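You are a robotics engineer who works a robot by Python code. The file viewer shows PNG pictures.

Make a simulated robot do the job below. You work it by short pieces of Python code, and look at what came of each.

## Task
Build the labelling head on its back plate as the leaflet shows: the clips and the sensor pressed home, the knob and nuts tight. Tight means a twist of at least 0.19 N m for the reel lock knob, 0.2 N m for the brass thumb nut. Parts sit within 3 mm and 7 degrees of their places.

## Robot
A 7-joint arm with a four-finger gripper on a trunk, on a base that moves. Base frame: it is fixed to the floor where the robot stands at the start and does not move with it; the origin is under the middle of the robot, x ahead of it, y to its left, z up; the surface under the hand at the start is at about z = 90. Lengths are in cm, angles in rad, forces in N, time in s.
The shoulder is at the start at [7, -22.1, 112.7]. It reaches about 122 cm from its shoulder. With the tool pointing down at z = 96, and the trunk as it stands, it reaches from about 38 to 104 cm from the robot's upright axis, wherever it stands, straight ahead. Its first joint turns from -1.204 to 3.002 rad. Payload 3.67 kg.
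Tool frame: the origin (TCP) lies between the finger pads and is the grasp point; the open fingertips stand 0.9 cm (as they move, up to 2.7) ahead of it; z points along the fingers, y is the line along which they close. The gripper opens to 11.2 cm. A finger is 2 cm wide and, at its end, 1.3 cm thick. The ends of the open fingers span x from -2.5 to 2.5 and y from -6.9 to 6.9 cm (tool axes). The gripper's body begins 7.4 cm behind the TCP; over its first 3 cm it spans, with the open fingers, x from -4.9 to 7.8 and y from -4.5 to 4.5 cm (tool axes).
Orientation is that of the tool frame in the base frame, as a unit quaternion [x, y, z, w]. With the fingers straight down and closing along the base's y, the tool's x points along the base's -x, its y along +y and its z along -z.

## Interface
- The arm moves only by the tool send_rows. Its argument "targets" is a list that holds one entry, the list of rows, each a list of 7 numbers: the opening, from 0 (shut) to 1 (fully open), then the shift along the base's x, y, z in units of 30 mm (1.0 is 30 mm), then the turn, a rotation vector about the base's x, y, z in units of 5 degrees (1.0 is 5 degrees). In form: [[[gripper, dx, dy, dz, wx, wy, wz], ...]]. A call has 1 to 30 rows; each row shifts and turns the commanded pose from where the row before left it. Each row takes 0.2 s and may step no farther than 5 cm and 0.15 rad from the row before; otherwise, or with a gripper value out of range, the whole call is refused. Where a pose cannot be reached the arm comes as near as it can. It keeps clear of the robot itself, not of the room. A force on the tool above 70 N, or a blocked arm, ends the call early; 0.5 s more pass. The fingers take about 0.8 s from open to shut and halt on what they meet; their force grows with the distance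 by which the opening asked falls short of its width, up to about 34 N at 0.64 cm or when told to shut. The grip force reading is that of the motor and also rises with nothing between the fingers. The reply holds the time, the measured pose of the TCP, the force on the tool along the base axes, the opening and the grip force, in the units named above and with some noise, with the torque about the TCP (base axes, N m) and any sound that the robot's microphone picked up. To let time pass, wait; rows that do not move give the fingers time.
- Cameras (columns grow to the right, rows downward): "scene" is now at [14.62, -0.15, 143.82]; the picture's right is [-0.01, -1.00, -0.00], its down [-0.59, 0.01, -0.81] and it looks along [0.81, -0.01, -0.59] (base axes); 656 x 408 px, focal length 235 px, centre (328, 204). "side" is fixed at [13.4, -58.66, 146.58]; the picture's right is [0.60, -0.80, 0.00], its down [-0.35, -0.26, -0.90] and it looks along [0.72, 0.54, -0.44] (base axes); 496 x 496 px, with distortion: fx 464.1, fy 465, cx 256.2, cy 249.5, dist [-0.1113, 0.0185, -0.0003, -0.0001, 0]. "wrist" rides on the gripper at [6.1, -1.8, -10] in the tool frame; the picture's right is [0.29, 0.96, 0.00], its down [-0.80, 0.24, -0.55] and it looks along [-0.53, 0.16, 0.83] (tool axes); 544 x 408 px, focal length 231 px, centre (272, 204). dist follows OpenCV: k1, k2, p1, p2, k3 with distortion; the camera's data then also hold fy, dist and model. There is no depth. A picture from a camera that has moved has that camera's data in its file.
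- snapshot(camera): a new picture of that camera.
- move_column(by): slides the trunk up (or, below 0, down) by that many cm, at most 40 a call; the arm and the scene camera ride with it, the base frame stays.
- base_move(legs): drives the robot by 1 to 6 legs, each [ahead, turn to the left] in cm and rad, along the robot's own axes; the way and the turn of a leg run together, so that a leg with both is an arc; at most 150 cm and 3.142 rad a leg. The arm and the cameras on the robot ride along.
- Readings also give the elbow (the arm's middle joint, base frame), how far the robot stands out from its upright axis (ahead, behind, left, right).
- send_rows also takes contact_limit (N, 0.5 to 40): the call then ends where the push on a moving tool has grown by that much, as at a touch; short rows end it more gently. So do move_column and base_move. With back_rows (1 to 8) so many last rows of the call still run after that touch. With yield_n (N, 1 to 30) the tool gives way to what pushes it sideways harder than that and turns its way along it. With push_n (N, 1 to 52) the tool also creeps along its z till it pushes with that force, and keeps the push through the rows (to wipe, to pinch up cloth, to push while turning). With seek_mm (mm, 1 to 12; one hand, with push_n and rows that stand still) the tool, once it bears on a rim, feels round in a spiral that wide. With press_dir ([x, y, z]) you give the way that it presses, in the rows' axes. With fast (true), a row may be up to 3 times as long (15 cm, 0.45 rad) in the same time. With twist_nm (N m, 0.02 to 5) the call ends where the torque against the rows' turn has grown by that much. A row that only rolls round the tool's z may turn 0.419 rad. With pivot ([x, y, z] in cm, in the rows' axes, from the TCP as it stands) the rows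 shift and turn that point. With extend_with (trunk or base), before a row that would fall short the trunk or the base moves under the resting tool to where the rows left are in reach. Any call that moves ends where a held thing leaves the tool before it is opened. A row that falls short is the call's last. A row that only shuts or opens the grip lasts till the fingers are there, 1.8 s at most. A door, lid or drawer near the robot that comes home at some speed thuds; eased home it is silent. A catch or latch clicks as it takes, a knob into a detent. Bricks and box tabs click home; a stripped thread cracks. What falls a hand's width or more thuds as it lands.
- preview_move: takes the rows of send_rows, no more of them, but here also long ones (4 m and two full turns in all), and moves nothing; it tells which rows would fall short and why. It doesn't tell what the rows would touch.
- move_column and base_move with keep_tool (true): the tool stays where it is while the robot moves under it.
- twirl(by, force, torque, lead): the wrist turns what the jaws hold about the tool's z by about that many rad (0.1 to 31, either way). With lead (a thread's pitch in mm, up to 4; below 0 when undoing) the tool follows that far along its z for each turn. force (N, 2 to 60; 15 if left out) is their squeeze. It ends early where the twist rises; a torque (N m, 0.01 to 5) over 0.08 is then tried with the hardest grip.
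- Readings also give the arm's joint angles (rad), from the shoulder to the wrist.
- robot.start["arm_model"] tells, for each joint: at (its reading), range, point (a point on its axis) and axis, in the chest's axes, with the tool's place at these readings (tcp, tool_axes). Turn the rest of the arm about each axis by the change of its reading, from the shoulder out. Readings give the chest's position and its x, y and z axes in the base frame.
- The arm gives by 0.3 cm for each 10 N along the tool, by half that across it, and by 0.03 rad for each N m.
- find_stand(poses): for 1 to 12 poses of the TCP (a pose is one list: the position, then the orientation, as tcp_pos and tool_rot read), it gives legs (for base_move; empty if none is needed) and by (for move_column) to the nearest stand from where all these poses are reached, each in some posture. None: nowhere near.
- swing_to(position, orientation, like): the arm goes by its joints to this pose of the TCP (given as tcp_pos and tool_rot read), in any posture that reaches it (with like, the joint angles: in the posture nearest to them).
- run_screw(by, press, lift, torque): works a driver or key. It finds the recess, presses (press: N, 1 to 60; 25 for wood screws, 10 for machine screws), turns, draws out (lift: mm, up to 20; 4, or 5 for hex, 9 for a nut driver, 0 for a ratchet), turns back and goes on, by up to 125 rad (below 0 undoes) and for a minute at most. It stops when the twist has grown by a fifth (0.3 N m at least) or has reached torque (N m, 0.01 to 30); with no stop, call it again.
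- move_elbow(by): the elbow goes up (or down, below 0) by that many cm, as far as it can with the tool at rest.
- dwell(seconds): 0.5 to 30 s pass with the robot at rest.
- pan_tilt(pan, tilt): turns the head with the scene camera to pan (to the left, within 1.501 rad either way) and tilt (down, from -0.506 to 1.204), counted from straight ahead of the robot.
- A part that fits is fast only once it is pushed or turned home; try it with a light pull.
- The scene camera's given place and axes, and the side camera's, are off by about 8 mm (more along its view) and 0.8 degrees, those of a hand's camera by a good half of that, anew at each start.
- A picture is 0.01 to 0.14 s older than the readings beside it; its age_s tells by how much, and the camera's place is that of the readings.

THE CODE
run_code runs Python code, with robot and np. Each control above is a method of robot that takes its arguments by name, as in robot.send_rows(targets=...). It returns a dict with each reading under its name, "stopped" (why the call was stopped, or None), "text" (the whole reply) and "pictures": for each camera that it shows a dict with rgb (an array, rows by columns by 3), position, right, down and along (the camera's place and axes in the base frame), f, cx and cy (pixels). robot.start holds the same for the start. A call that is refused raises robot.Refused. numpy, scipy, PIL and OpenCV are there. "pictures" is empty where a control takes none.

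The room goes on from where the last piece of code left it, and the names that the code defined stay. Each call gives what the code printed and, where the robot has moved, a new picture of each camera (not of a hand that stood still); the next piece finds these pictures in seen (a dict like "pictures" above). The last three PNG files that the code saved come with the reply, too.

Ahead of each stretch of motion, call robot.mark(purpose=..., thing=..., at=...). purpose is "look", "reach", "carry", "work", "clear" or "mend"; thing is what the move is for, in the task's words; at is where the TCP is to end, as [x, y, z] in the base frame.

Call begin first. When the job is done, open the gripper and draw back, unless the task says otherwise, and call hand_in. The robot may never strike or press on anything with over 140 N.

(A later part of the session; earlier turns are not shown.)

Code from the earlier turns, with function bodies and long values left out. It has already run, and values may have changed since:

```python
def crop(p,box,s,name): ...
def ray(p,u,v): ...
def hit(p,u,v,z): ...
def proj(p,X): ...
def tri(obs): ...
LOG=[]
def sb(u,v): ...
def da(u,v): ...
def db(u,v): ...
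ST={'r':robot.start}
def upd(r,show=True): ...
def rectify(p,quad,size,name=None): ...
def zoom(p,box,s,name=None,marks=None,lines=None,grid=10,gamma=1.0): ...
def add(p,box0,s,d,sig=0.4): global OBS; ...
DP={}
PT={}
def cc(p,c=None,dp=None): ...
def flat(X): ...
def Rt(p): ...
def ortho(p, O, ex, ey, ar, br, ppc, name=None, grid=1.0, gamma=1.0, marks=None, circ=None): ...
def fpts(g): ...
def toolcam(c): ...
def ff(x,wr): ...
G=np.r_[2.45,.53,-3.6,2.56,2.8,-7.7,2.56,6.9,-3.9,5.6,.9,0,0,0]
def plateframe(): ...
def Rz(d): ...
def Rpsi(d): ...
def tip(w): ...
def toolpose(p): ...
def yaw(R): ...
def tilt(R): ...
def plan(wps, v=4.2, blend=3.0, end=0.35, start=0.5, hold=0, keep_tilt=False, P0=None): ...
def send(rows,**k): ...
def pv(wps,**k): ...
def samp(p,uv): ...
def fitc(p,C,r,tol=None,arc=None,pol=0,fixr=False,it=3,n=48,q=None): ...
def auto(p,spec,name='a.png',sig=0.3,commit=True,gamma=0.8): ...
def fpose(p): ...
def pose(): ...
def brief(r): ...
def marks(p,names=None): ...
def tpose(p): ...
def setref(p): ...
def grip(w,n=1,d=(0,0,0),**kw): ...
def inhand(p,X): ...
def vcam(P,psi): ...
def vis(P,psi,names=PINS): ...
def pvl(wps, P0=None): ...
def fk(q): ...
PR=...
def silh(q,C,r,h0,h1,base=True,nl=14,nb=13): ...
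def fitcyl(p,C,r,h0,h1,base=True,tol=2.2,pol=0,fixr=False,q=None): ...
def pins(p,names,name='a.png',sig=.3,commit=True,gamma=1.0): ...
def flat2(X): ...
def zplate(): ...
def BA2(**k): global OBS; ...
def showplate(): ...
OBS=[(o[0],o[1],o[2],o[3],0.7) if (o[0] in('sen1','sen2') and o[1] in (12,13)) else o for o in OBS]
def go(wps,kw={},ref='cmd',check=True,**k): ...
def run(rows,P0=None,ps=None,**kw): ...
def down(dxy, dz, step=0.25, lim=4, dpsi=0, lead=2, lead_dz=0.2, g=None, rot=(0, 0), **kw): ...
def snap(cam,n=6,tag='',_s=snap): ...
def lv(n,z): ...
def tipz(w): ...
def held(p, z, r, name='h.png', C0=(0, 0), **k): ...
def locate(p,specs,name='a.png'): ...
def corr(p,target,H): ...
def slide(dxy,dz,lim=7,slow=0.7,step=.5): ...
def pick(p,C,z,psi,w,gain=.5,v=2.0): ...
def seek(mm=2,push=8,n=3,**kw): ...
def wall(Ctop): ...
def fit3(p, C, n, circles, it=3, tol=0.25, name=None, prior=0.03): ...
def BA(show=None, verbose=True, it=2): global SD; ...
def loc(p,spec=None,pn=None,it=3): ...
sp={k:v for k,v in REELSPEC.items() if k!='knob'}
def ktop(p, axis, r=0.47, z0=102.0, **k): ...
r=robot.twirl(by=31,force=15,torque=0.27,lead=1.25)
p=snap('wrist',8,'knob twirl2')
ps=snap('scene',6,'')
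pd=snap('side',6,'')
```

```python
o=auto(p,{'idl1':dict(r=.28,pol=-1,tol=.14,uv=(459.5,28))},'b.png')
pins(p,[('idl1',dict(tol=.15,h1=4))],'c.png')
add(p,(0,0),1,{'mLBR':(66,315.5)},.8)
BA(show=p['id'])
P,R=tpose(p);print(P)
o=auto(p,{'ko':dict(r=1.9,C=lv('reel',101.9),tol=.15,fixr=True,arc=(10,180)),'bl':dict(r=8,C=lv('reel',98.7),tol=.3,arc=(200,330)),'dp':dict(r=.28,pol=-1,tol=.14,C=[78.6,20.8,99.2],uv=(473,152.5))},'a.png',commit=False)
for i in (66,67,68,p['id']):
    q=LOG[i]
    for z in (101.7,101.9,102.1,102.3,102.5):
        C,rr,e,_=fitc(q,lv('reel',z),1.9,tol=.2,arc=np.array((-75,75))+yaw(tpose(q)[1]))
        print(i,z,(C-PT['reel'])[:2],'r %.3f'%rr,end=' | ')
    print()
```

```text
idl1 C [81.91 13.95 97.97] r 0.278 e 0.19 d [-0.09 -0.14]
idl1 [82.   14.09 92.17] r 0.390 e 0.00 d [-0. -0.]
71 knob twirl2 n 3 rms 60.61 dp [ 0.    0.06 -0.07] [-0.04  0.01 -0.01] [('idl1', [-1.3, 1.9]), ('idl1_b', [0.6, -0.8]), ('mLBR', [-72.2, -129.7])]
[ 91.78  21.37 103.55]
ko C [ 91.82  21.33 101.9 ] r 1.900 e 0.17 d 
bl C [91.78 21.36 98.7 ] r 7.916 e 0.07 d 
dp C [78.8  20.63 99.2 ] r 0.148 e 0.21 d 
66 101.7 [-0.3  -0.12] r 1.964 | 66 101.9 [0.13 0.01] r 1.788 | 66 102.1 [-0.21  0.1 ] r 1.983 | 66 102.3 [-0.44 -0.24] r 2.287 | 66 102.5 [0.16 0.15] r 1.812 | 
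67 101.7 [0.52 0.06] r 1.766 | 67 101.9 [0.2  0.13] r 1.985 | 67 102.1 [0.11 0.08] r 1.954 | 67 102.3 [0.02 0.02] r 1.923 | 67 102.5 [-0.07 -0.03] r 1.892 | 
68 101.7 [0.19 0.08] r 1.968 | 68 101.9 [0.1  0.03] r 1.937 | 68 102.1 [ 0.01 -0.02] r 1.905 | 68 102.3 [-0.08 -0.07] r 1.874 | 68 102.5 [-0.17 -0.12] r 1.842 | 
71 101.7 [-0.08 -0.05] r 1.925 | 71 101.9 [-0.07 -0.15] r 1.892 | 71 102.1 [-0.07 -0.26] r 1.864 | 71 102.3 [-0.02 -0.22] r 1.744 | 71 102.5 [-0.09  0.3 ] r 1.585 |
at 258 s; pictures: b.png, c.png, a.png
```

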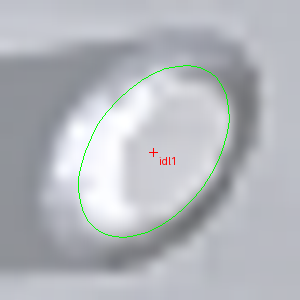

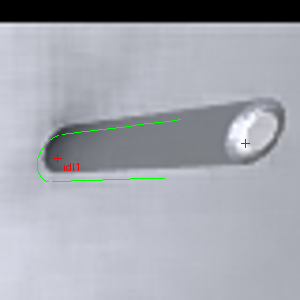

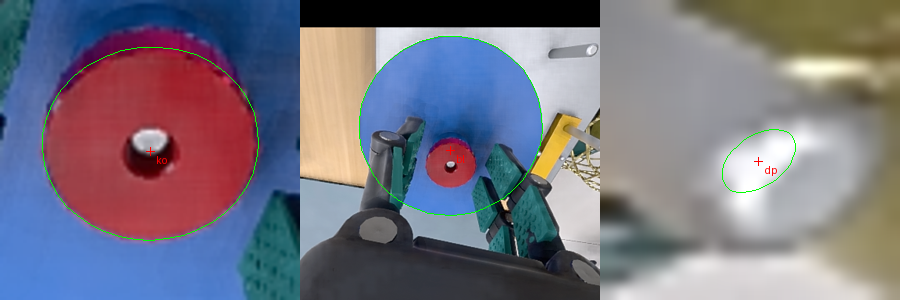

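```python
OBS[:]=[o for o in OBS if not(o[1]==71 and o[0] in('mLBR','idl1_b'))]
DP[71]=np.zeros(6)
BA(show=71)
pins(p,[('idl1',dict(tol=.3,h1=4))],'c.png',commit=False)
print(tpose(p)[0], PT['idl1'],PT['mLBR'])
o=auto(p,{'ko':dict(r=1.9,C=lv('reel',101.9),tol=.15,fixr=True,arc=(10,180)),'bl':dict(r=7.95,C=lv('reel',98.7),tol=.3,arc=(200,330))},'a.png',commit=False)
print(PR)
```

```text
71 knob twirl2 n 1 rms 0.03 dp [ 0.05  0.12 -0.04] [ 0.03 -0.02 -0.02] []
idl1 [81.99 14.08 92.17] r 0.391 e 0.01 d [-0.01  0.  ]
[ 91.83  21.44 103.59] [81.99 14.08 97.98] [124.8   28.93  90.3 ]
ko C [ 91.87  21.43 101.9 ] r 1.900 e 0.16 d 
bl C [91.84 21.46 98.7 ] r 7.934 e 0.07 d 
{'piv': 0.49, 'stopF': 0.29, 'stopB': 0.29, 'reel': 0.59, 'rew': 0.39, 'idl1': 0.39, 'idl2': 0.39, 'postF': 0.69, 'postB': 0.69, 'shB': 0.39, 'shK': 0.39, 'sen1': 0.2, 'sen2': 0.2, 'peelF': 0.28, 'peelB': 0.28}
at 258 s; pictures: c.png, a.png
```

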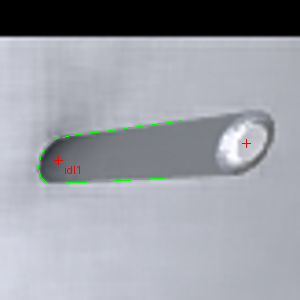

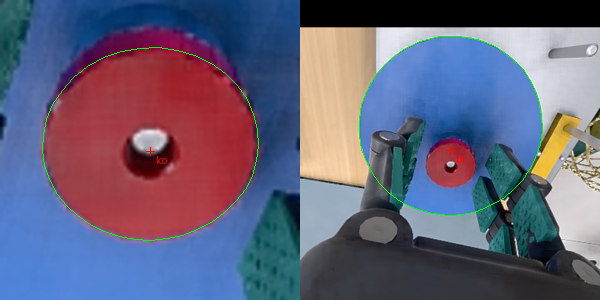

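```python
q=cc(p)
B=hit(q,427,129,93.38);print(B, np.linalg.norm((B-PT['piv'])[:2]))
C,rr,e=fitcyl(p,B,.39,0.05,2.5,pol=0,tol=2.5);print(C,rr,e,np.linalg.norm((C-PT['piv'])[:2]))
X,_=silh(q,C,rr,.05,5.7);L=proj(q,X)
zoom(p,(400,100,500,180),10,'a.png',lines=[L[:14],L[14:28],L[28:]],marks=[tuple(proj(q,C+[0,0,5.84])[0])])
zoom(LOG[68],(0,150,150,330),7,'b.png')
zoom(LOG[60+0],(315,120,450,225),10,'c.png') 
print(ps['id'],pd['id'])
```

```text
[78.62 20.85 93.38] 8.510607557862848
[78.61 20.82 93.38] 0.39583969322453666 0.0961294811281446 8.541113504144265
72 73
at 258 s; pictures: a.png, b.png, c.png
```

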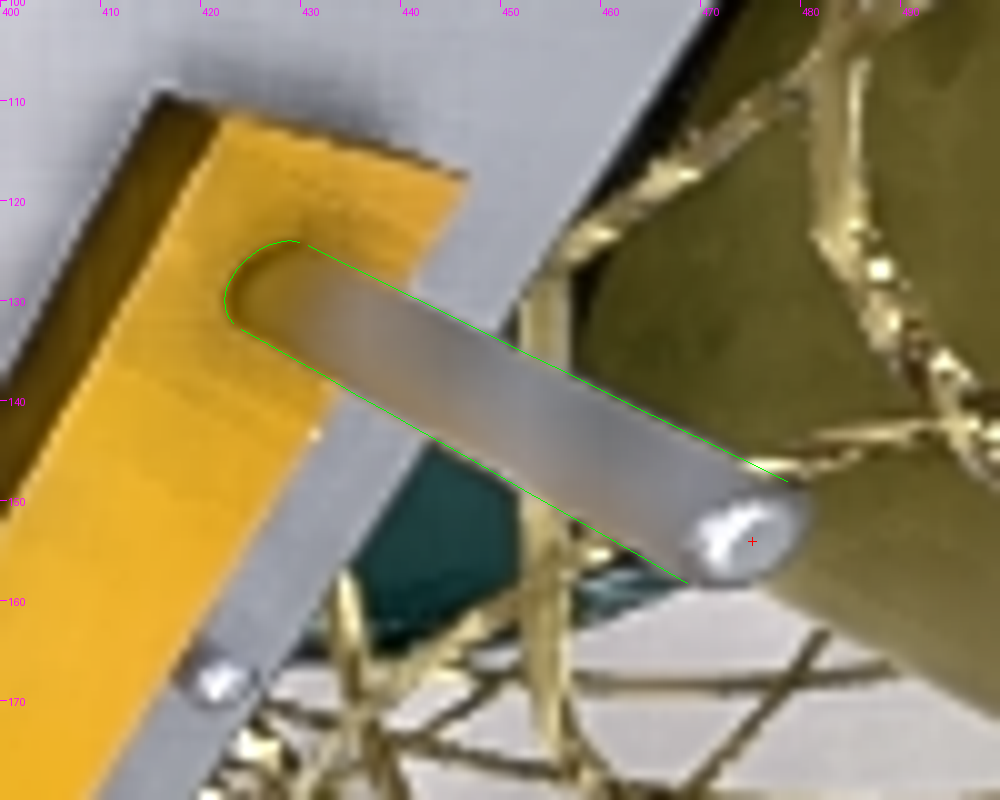

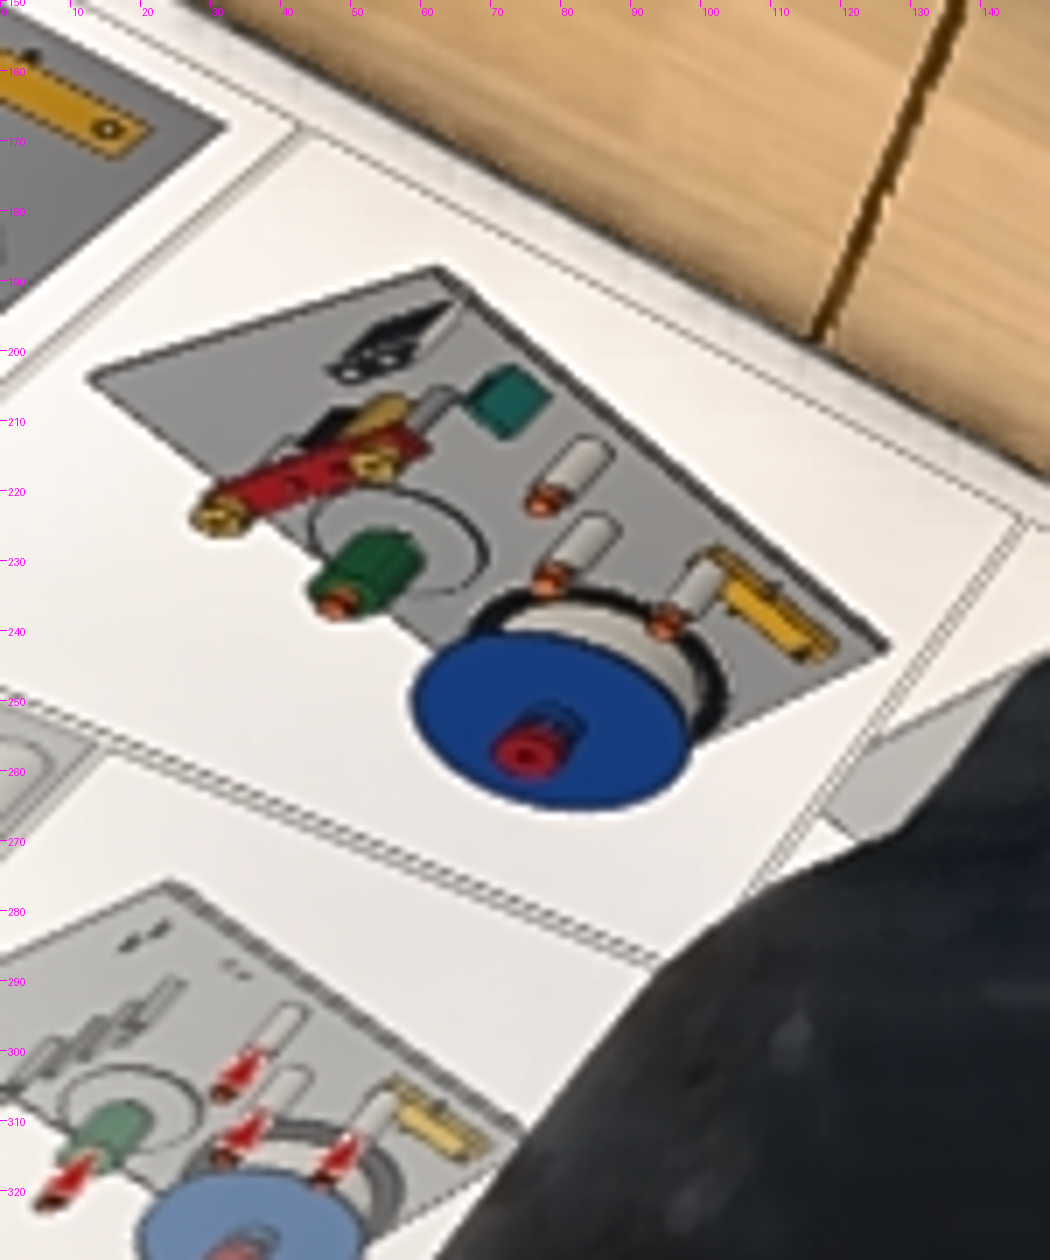

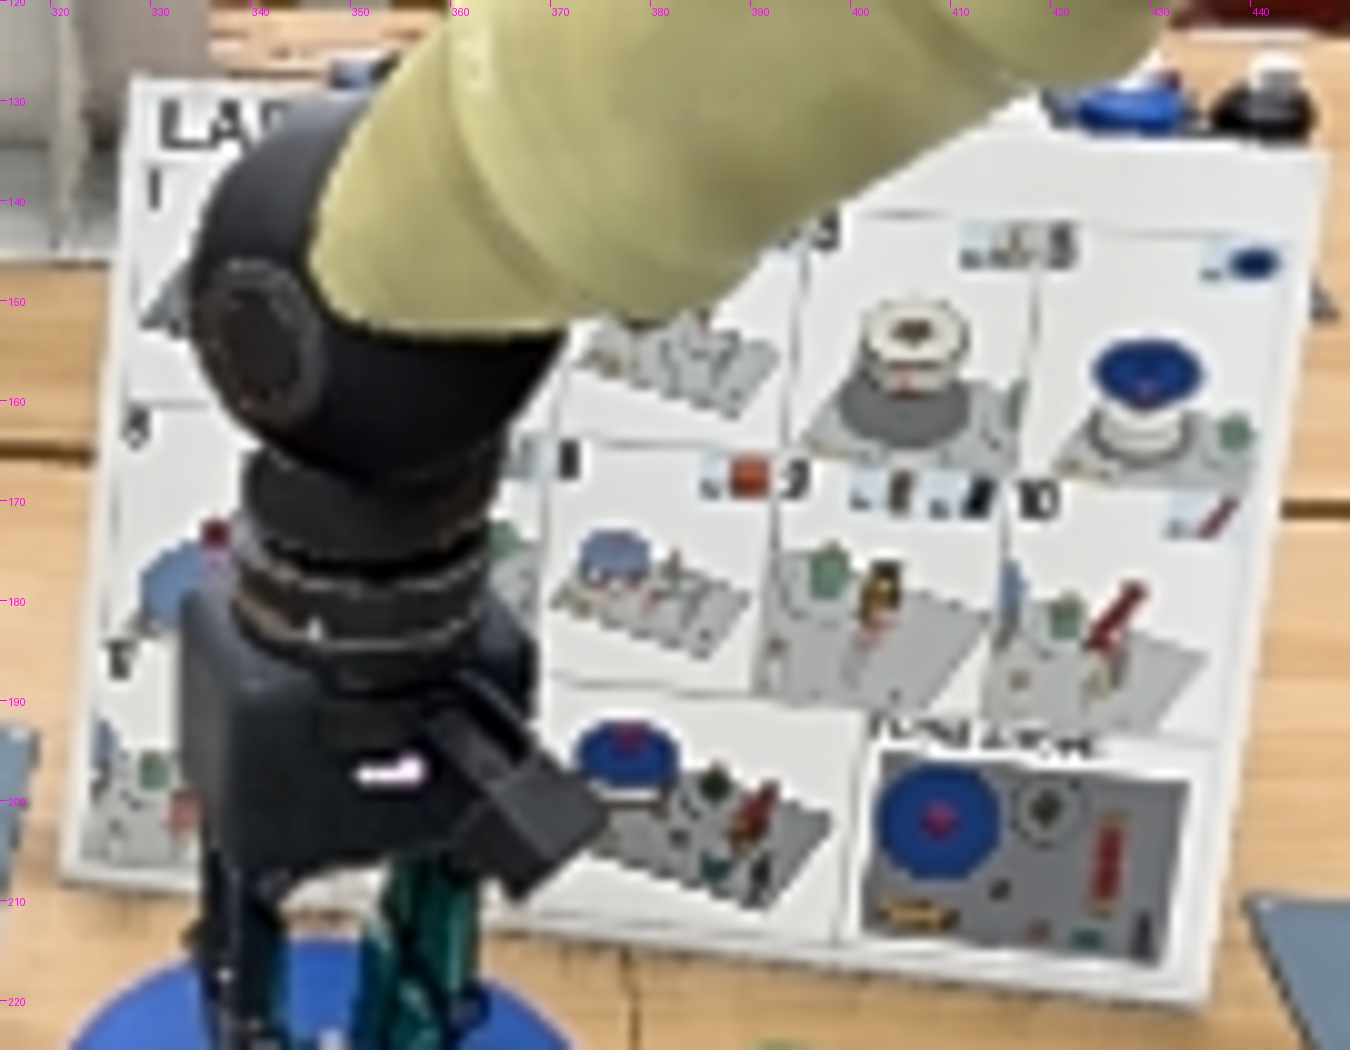

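```python
PT['dp']=np.array([78.62,20.84,99.22]); PR['dp']=.39
ST['cmd']=None; ST['g']=5.3/11.2
P,R=pose(); W=PT['w3']
robot.mark(purpose='clear',thing='reel lock knob',at=[91.8,21.4,106.5])
wps=[([P[0],P[1],107.3],72,5.3),([94.5,-6,106.5],-5,4.2),([W[0],W[1],104],-18,4.2),([W[0],W[1],99.6],-18,4.2)]
rows,ps_=plan(wps,blend=[1.5,6,2.5],end=.2,hold=1);print(len(rows))
print(robot.preview_move(targets=[rows[:30]])['text'])
robot.mark(purpose='reach',thing='white guide roller',at=[float(W[0]),float(W[1]),95.2])
go(wps,blend=[1.5,6,2.5],end=.2,hold=1)
print(ST['r']['elbow'],ST['r']['joint angles'])
p=snap('wrist',8,'pre w3')
zoom(p,(0,0,544,330),2.7,'w.png',grid=20,marks=marks(p))
```

```text
18
every row is in reach
t262.2 P [ 96.99 -17.93  99.51] psi -18.12 tilt [0.06 0.01] F [0.3, 0.4, 0.0] T [-0.06, -0.01, 0.0] w 4.14 gf 0.1 j7 0.58 | stop: None []
   cmd [ 96.78 -18.09  99.6 ] meas-cmd [ 0.21  0.16 -0.09]
[54.58, -26.72, 142.36] [2.548, 0.766, 0.264, 1.719, -0.922, -1.077, 0.581]
at 262 s; pictures: scene, wrist, side, w.png
```

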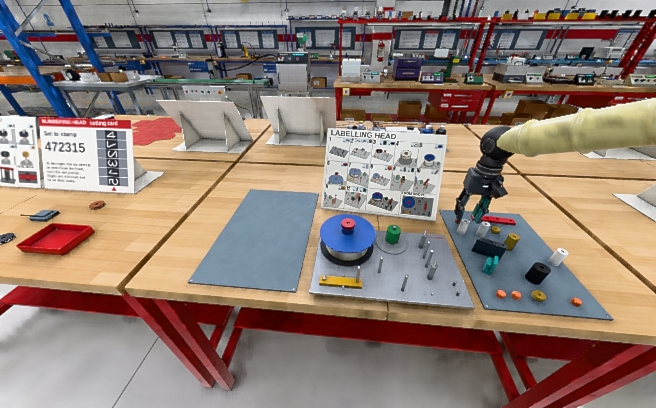

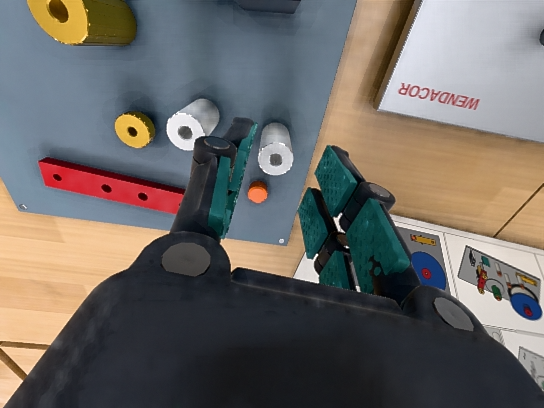

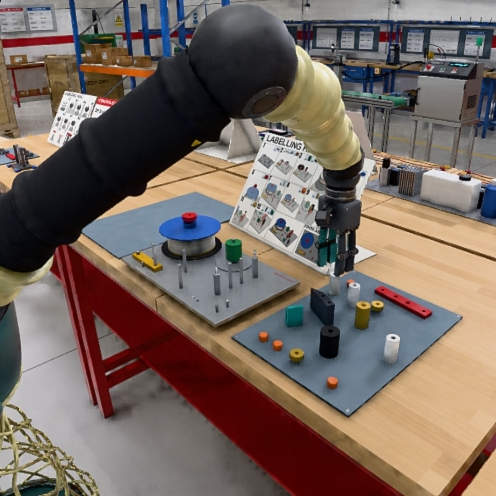

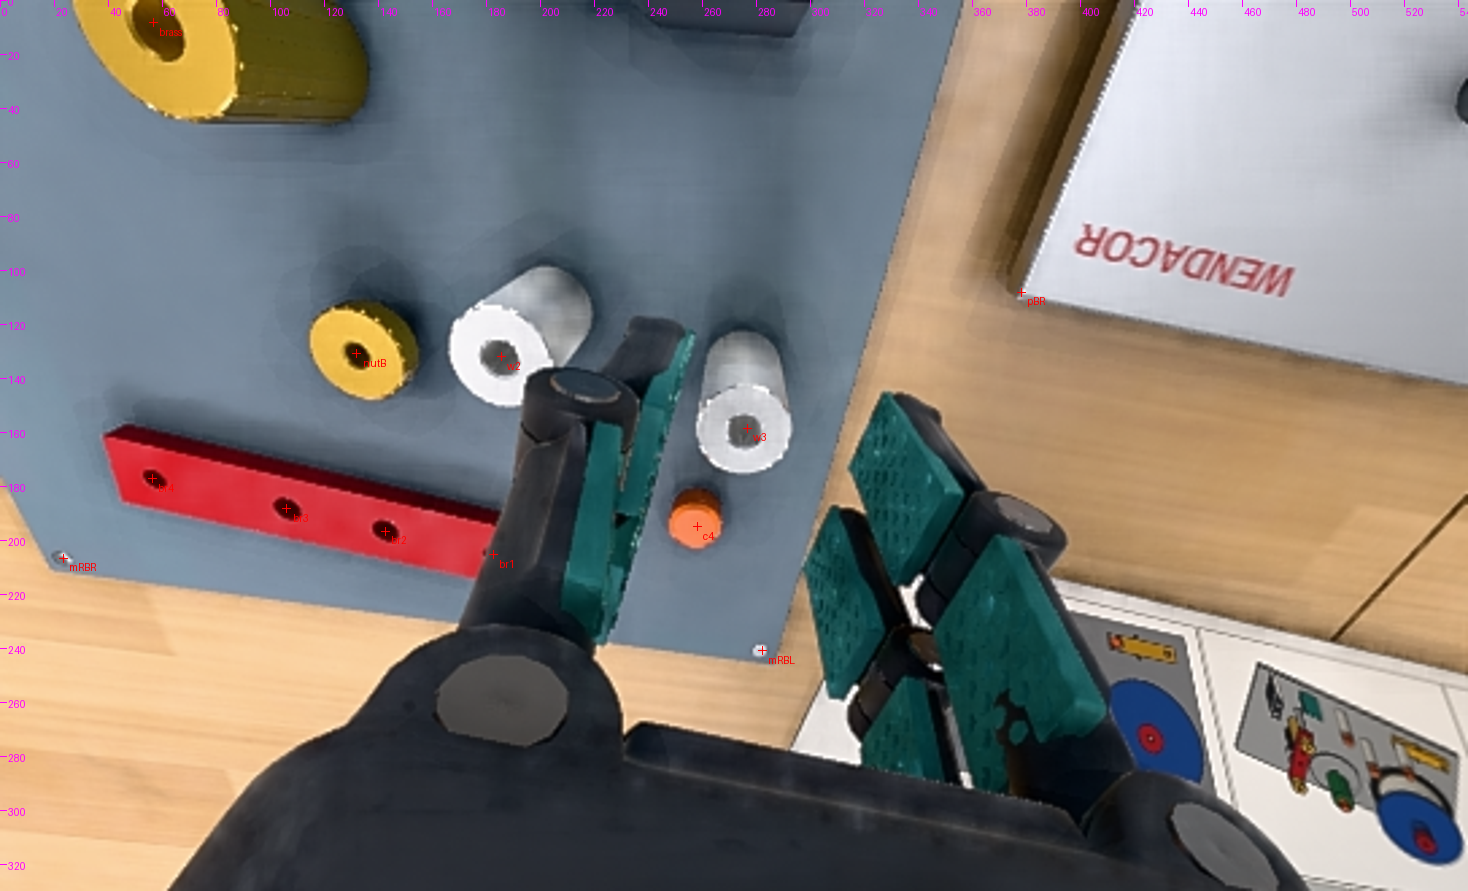

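```python
spec={'w3':dict(r=.43,pol=1,tol=.18),'w2':dict(r=.43,pol=1,tol=.18),'nutB':dict(r=.36,pol=1,tol=.18),'br4':dict(r=.4,pol=1,tol=.2),'br3':dict(r=.45,pol=1,tol=.2),'br2':dict(r=.45,pol=1,tol=.2),'mRBL':dict(r=.3,pol=-1,tol=.2),'mRBR':dict(r=.3,pol=-1,tol=.2,sig=.5),'c4':dict(r=.9,tol=.2,arc=(-110,80),sig=.5),'brass':dict(r=.45,pol=1,tol=.18,sig=.6)}
P,R=loc(p,spec)
print({n:PT[n].round(2).tolist() for n in spec})
zoom(p,(235,170,280,215),14,'c.png',grid=0)
zoom(p,(400,215,544,330),8,'d.png',grid=0)
```

```text
w3 C [ 96.89 -18.14  95.27] r 0.448 e 0.26 d [ 0.11 -0.05]
w2 C [ 94.96 -23.88  95.28] r 0.439 e 0.26 d [ 0.05 -0.03]
nutB C [ 95.76 -29.18  92.1 ] r 0.369 e 0.13 d [ 0.06 -0.  ]
br4 C [ 99.97 -37.92  91.33] r 0.342 e 0.06 d [0.02 0.07]
br3 C [101.19 -33.94  91.32] r 0.433 e 0.10 d [0.02 0.02]
br2 C [102.12 -30.83  91.33] r 0.434 e 0.06 d [-0.    0.02]
mRBL C [108.92 -17.54  90.3 ] r 0.315 e 0.15 d [ 0.01 -0.09]
mRBR C [103.84 -44.36  90.3 ] r 0.251 e 0.09 d [0.03 0.03]
c4 C [101.83 -19.85  91.64] r 0.899 e 0.26 d [-0.06 -0.07]
brass C [ 88.91 -28.75  95.3 ] r 0.436 e 0.15 d [0.1  0.05]
74 pre w3 n 10 rms 0.12 dp [-0.09  0.05  0.08] [-0.01 -0.01  0.05] []
at [ 96.9  -17.88  99.59] psi -18.07 [0.06 0.01] read [ 97.05 -18.    99.7 ] meas-chain [ 0.12  0.21 -0.01]
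{'w3': [96.82, -18.09, 95.27], 'w2': [94.9, -23.86, 95.28], 'nutB': [95.7, -29.18, 92.1], 'br4': [99.95, -37.97, 91.31], 'br3': [101.17, -33.96, 91.31], 'br2': [102.11, -30.84, 91.31], 'mRBL': [108.92, -17.46, 90.3], 'mRBR': [103.83, -44.4, 90.3], 'c4': [101.84, -19.8, 91.64], 'brass': [88.82, -28.79, 95.27]}
at 262 s; pictures: b.png, c.png, d.png
```

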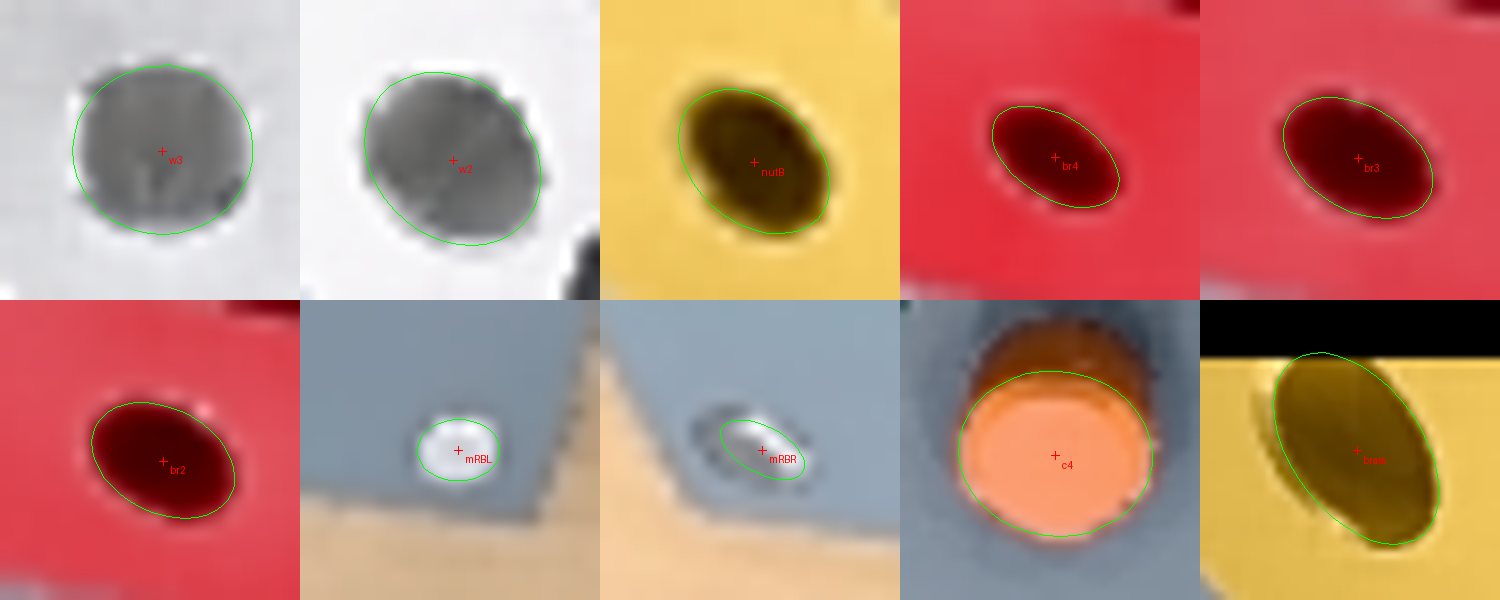

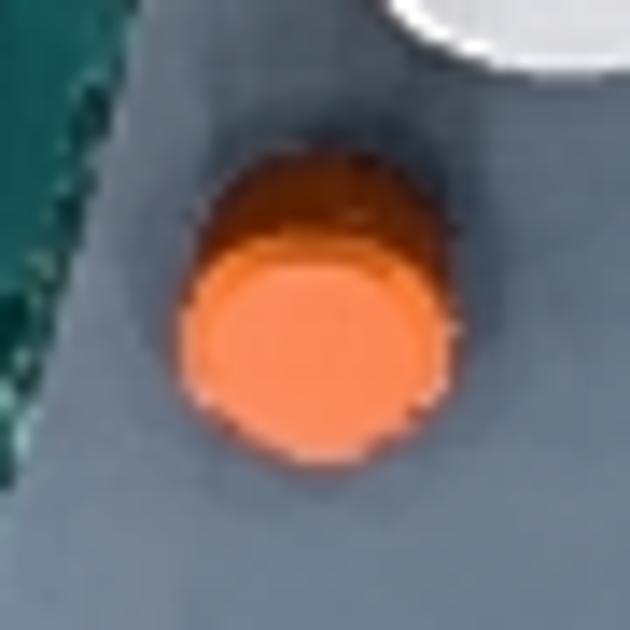

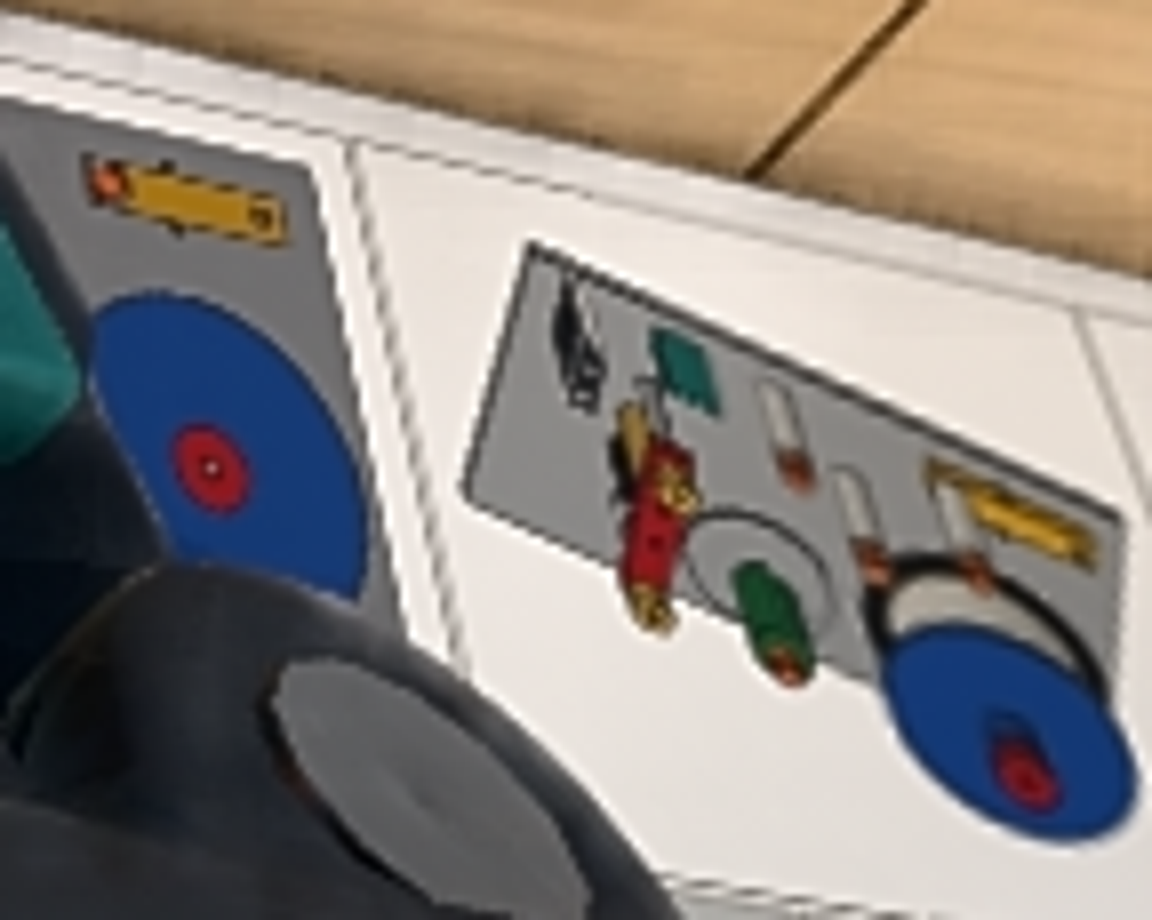

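```python
pick(p,PT['w3'],95.4,-18,4.0,gain=.3)
grip(0,n=2)
zg=pose()[0][2]; print('zg',zg)
p=snap('wrist',8,'w3 held')
H=held(p,zg-95.28,.44,pol=1,tol=.2)
H2=held(p,zg-95.28,1.2,name='c.png',tol=.15,arc=(-60,60),fixr=True)
vis([78.62,20.84,104.8],-18)
```

```text
meas-chain [ 0.12  0.21 -0.01]
t263.6 P [ 96.88 -17.87  95.67] psi -18.08 tilt [-0.11  0.1 ] F [0.8, 0.4, -0.8] T [0.0, 0.02, -0.02] w 3.96 gf 0.1 j7 0.60 | stop: None []
   cmd [ 96.79 -18.16  95.4 ] meas-cmd [0.09 0.29 0.27]
t264.3 P [ 96.91 -17.84  95.62] psi -18.08 tilt [-0.12  0.13] F [0.6, 0.0, 0.9] T [-0.01, -0.01, 0.02] w 2.13 gf 33.1 j7 0.60 | stop: None ['mean force: [-0.2, -0.42, 0.37]']
   cmd [ 96.79 -18.16  95.4 ] meas-cmd [0.12 0.32 0.22]
zg 95.6207584762997
held [-0.15  0.07  0.34] r 0.476 e 0.25
held [-0.13  0.06  0.34] r 1.200 e 0.14
[78.62, 20.84, 104.8] -18 {'piv': (366, 148), 'stopF': (319, 120), 'stopB': (310, 153), 'reel': (286, 292), 'rew': (155, 275), 'idl1': (200, 187), 'idl2': (122, 115), 'postF': (19, 160), 'shB': (44, 197), 'shK': (56, 226), 'postB': (65, 261), 'sen1': (91, 83), 'sen2': (71, 79), 'pFL': (406, 114), 'pBL': (326, 280), 'pBR': (50, 245)}
at 264 s; pictures: scene, wrist, side, h.png, c.png
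```

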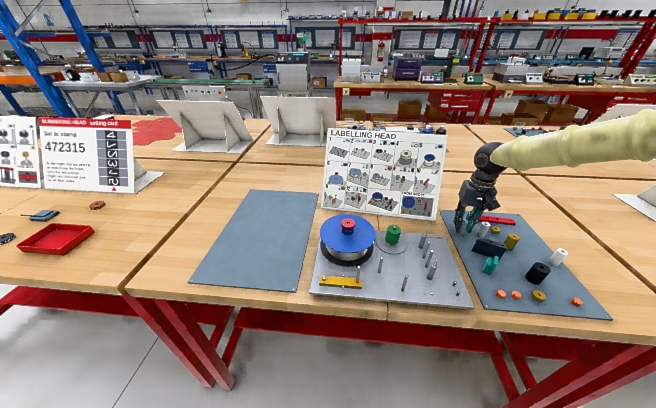

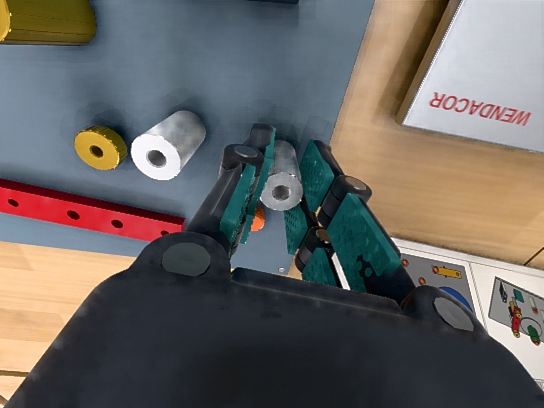

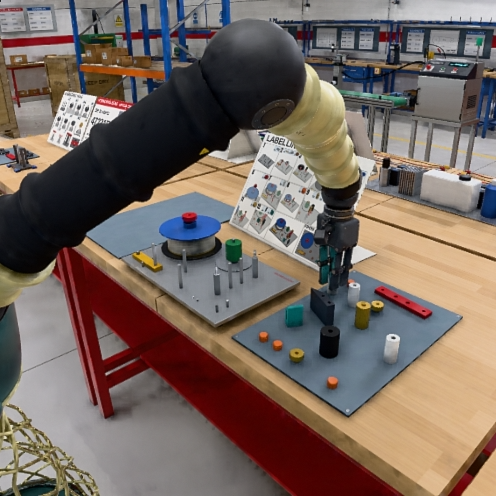

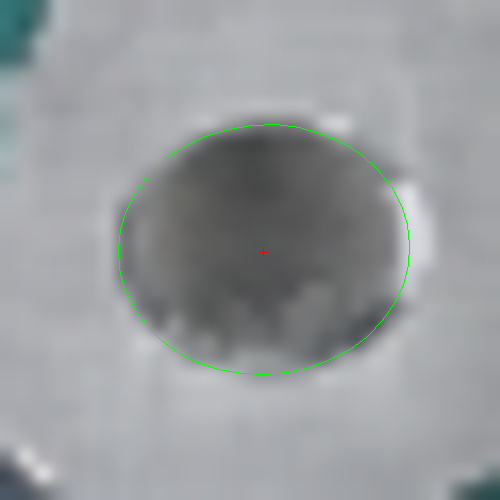

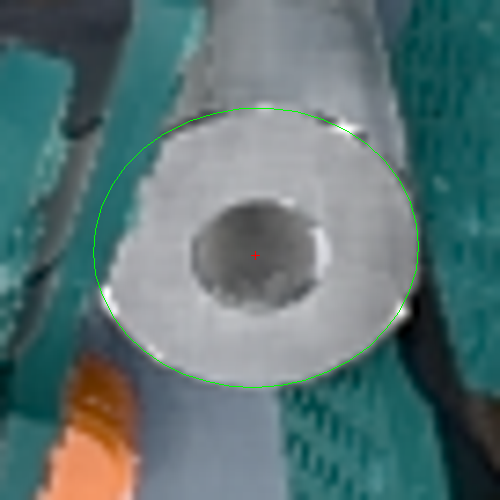

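```python
spec={'w2':dict(r=.44,pol=1,tol=.25),'nutB':dict(r=.36,pol=1,tol=.25),'br4':dict(r=.36,pol=1,tol=.25),'br3':dict(r=.44,pol=1,tol=.25),'br2':dict(r=.44,pol=1,tol=.25),'mRBL':dict(r=.3,pol=-1,tol=.25)}
P,R=loc(p,spec)
zg=P[2]
H=held(p,zg-95.28,.44,pol=1,tol=.2)
H2=held(p,zg-90.31,1.2,name='c.png',tol=.2,arc=(140,230),fixr=True)
```

```text
w2 C [ 94.97 -23.97  95.28] r 0.428 e 0.12 d [ 0.07 -0.11]
nutB C [ 95.76 -29.41  92.1 ] r 0.393 e 0.13 d [ 0.06 -0.22]
br4 C [100.04 -38.24  91.31] r 0.343 e 0.09 d [ 0.09 -0.27]
br3 C [101.27 -34.19  91.31] r 0.445 e 0.11 d [ 0.1  -0.23]
br2 C [102.21 -31.03  91.31] r 0.439 e 0.08 d [ 0.1  -0.19]
mRBL C [108.91 -17.51  90.3 ] r 0.096 e 0.07 d [-0.   -0.05]
75 w3 held n 6 rms 0.17 dp [-0.02  0.06 -0.1 ] [ 0.09 -0.05 -0.02] []
at [ 96.9  -17.76  95.53] psi -18.10 [-0.07  0.22] read [ 96.93 -17.84  95.56] meas-chain [0.11 0.39 0.13]
held [-0.1   0.05  0.25] r 0.472 e 0.25
held [-0.04  0.03  5.22] r 1.200 e 0.09
at 264 s; pictures: b.png, h.png, c.png
```

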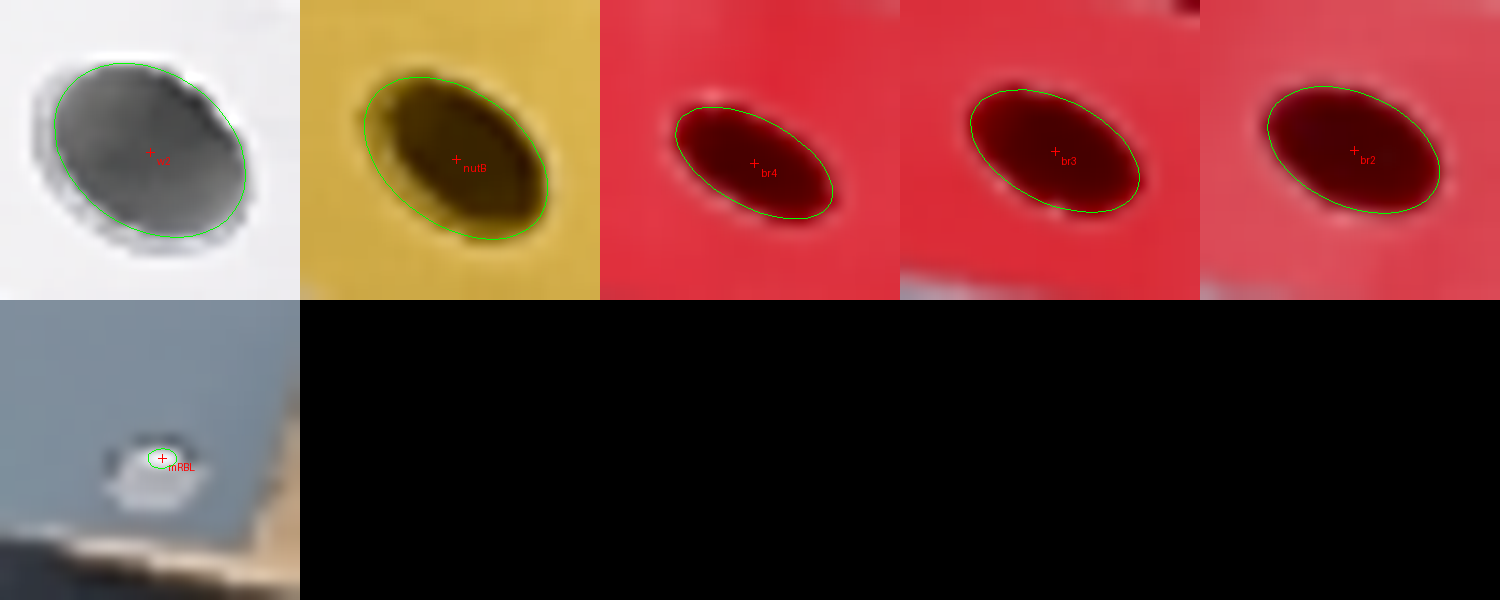

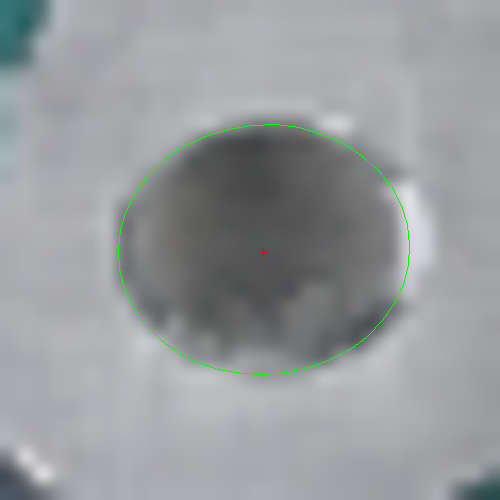

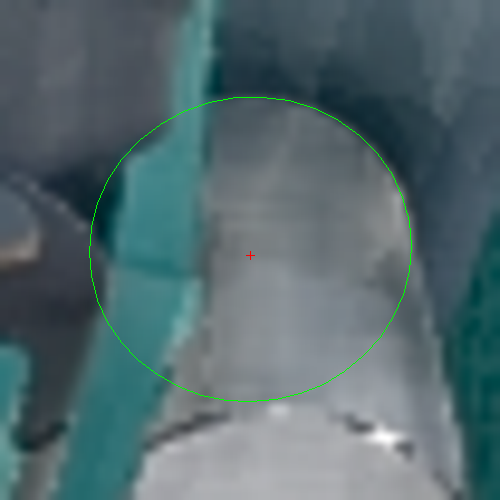

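```python
OBS[:]=[o for o in OBS if not(o[1]==75 and o[0]=='mRBL')]
def carry(T,zh,psi,ztr,thing,zend,blend=(4,2.0,.8),psi0=None):
    c=ST['cmd'][0]; T=np.array(T[:2],float); d=T-c[:2]; d/=np.linalg.norm(d); psi0=ST['psi'] if psi0 is None else psi0
    robot.mark(purpose='carry',thing=thing,at=[float(T[0]),float(T[1]),float(zend)])
    return go([([c[0],c[1],ztr-.5],psi0,0),([*(T-d*4),ztr+.3],psi,0),([*T,max(zh+1.3,ztr-.6)],psi,0),([*T,zh],psi,0)],blend=list(blend),end=.14,hold=1)
carry(PT['dp'],104.85,-18,106.8,'white guide roller',98.55)
print(ST['r']['elbow'],ST['r']['joint angles'])
p=snap('wrist',8,'w3 over dp')
zoom(p,(0,0,544,330),2.7,'w.png',grid=20,marks=marks(p))
```

```text
t268.1 P [ 78.56  21.33 104.85] psi -17.96 tilt [0.01 0.24] F [-0.1, 0.8, -0.8] T [0.02, -0.03, -0.01] w 2.13 gf 33.6 j7 1.24 | stop: None []
   cmd [ 78.62  20.84 104.85] meas-cmd [-0.06  0.49  0.  ]
[54.24, -7.47, 156.95] [2.726, 0.356, 0.586, 2.26, -0.716, -0.836, 1.237]
at 268 s; pictures: scene, wrist, side, w.png
```

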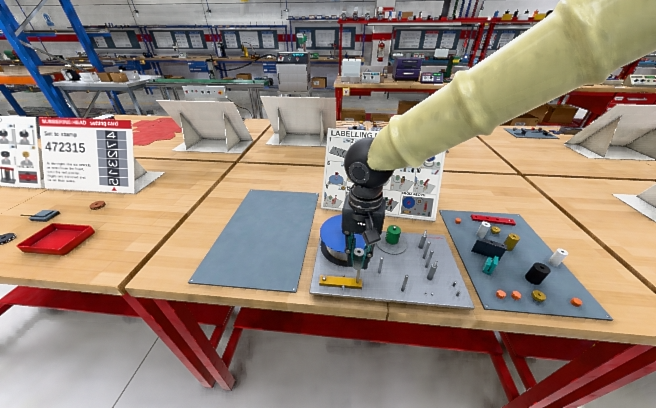

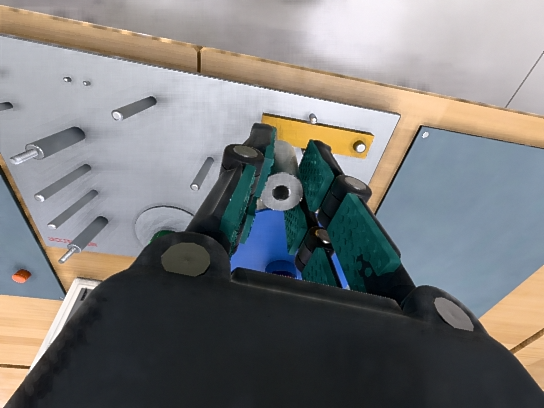

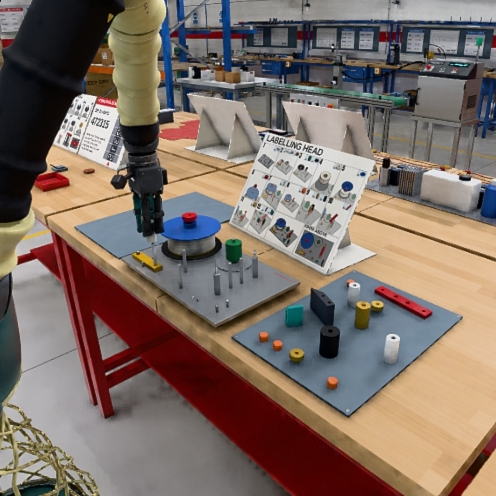

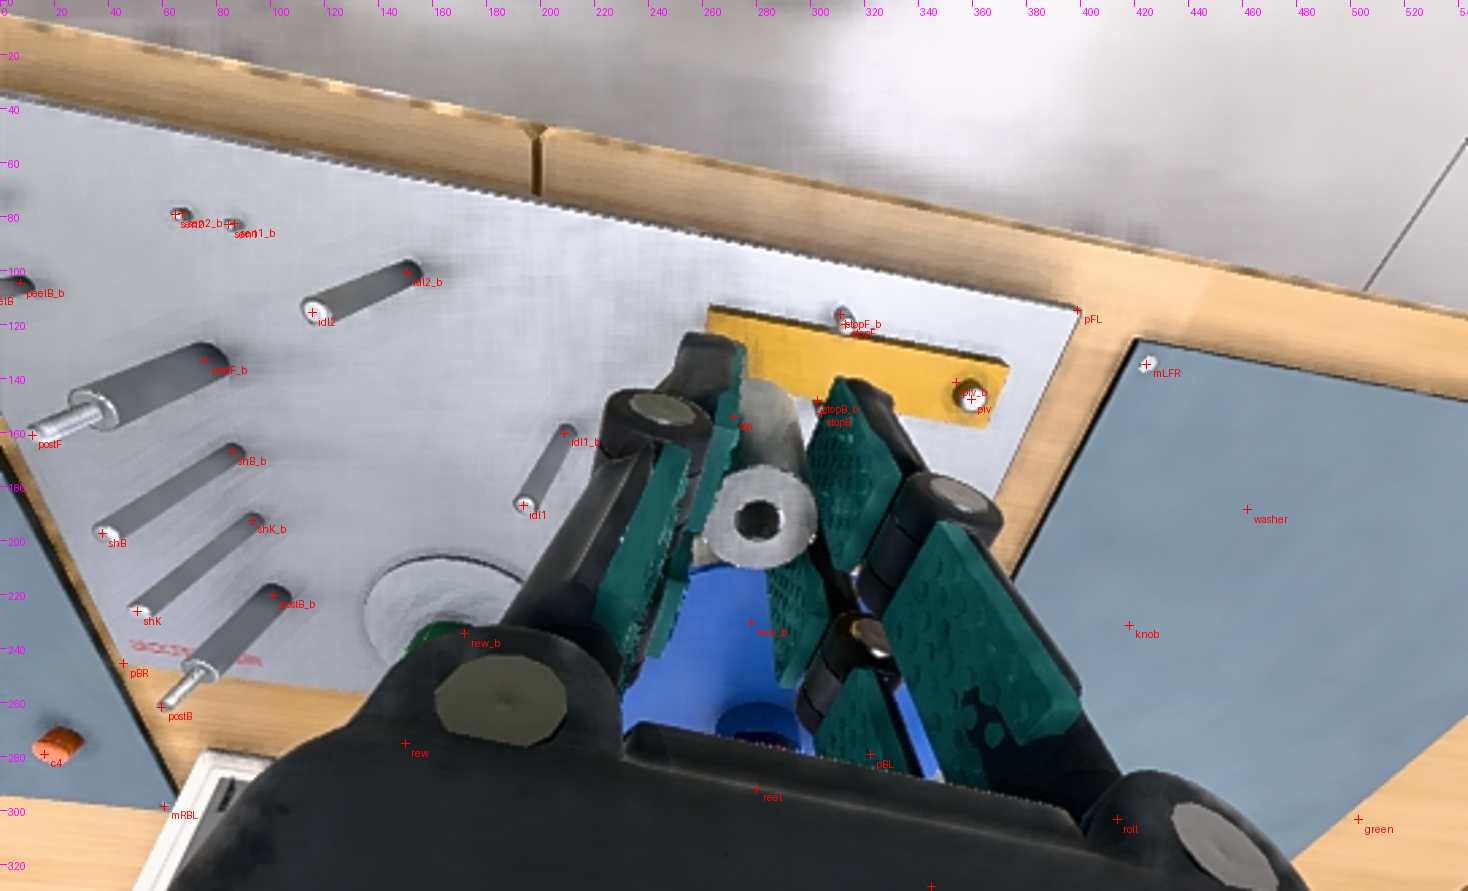

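```python
DSPEC={'piv':dict(r=.38,pol=-1,tol=.14),'mLFR':dict(r=.3,pol=-1,tol=.2),'idl1':dict(r=.28,pol=-1,tol=.14,sig=.5),'idl2':dict(r=.28,pol=-1,tol=.14,sig=.5),'stopF':dict(r=.19,pol=-1,tol=.12,sig=.5)}
P,R=loc(p,DSPEC,['idl1','idl2','postF','shB','shK','postB'])
corr(p,lv('dp',P[2]-5.15),[-.02,.02,5.15])
# dancer arm outline check
ortho(p,[78.62,20.84,93.38],[-.191,-.982,0],[-.982,.191,0],(-11,3),(-3,3),90,'a.png',circ=[(0,0,.39),(-8.5,0,.49)])
```

```text
piv C [80.17 29.32 93.98] r 0.383 e 0.06 d [0.01 0.11]
mLFR C [80.14 37.46 90.3 ] r 0.303 e 0.12 d [0.01 0.11]
idl1 C [81.98 14.18 97.98] r 0.266 e 0.08 d [-0.01  0.1 ]
idl2 C [76.03  9.76 97.97] r 0.278 e 0.13 d [-0.01  0.11]
stopF C [77.7  24.68 93.51] r 0.239 e 0.12 d [0.07 0.06]
idl1 [81.97 14.19 92.17] r 0.386 e 0.07 d [-0.02  0.11]
idl2 [76.02  9.78 92.17] r 0.386 e 0.07 d [-0.02  0.13]
postF [78.95  1.4  92.17] r 0.684 e 0.08 d [-0.01  0.17]
shB [82.6   0.68 92.17] r 0.389 e 0.04 d [-0.02  0.15]
shK [85.79  0.06 92.17] r 0.383 e 0.06 d [-0.03  0.15]
postB [89.9  -0.75 92.17] r 0.680 e 0.06 d [-0.03  0.15]
76 w3 over dp n 11 rms 0.19 dp [-0.   -0.08  0.03] [-0.06  0.    0.  ] []
at [ 78.56  21.24 104.88] psi -17.95 [0.   0.17] read [ 78.7   21.4  104.91] meas-chain [-0.06  0.4   0.03]
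corr [ 0.04 -0.43 -0.  ]
at 268 s; pictures: b.png, c.png, a.png
```

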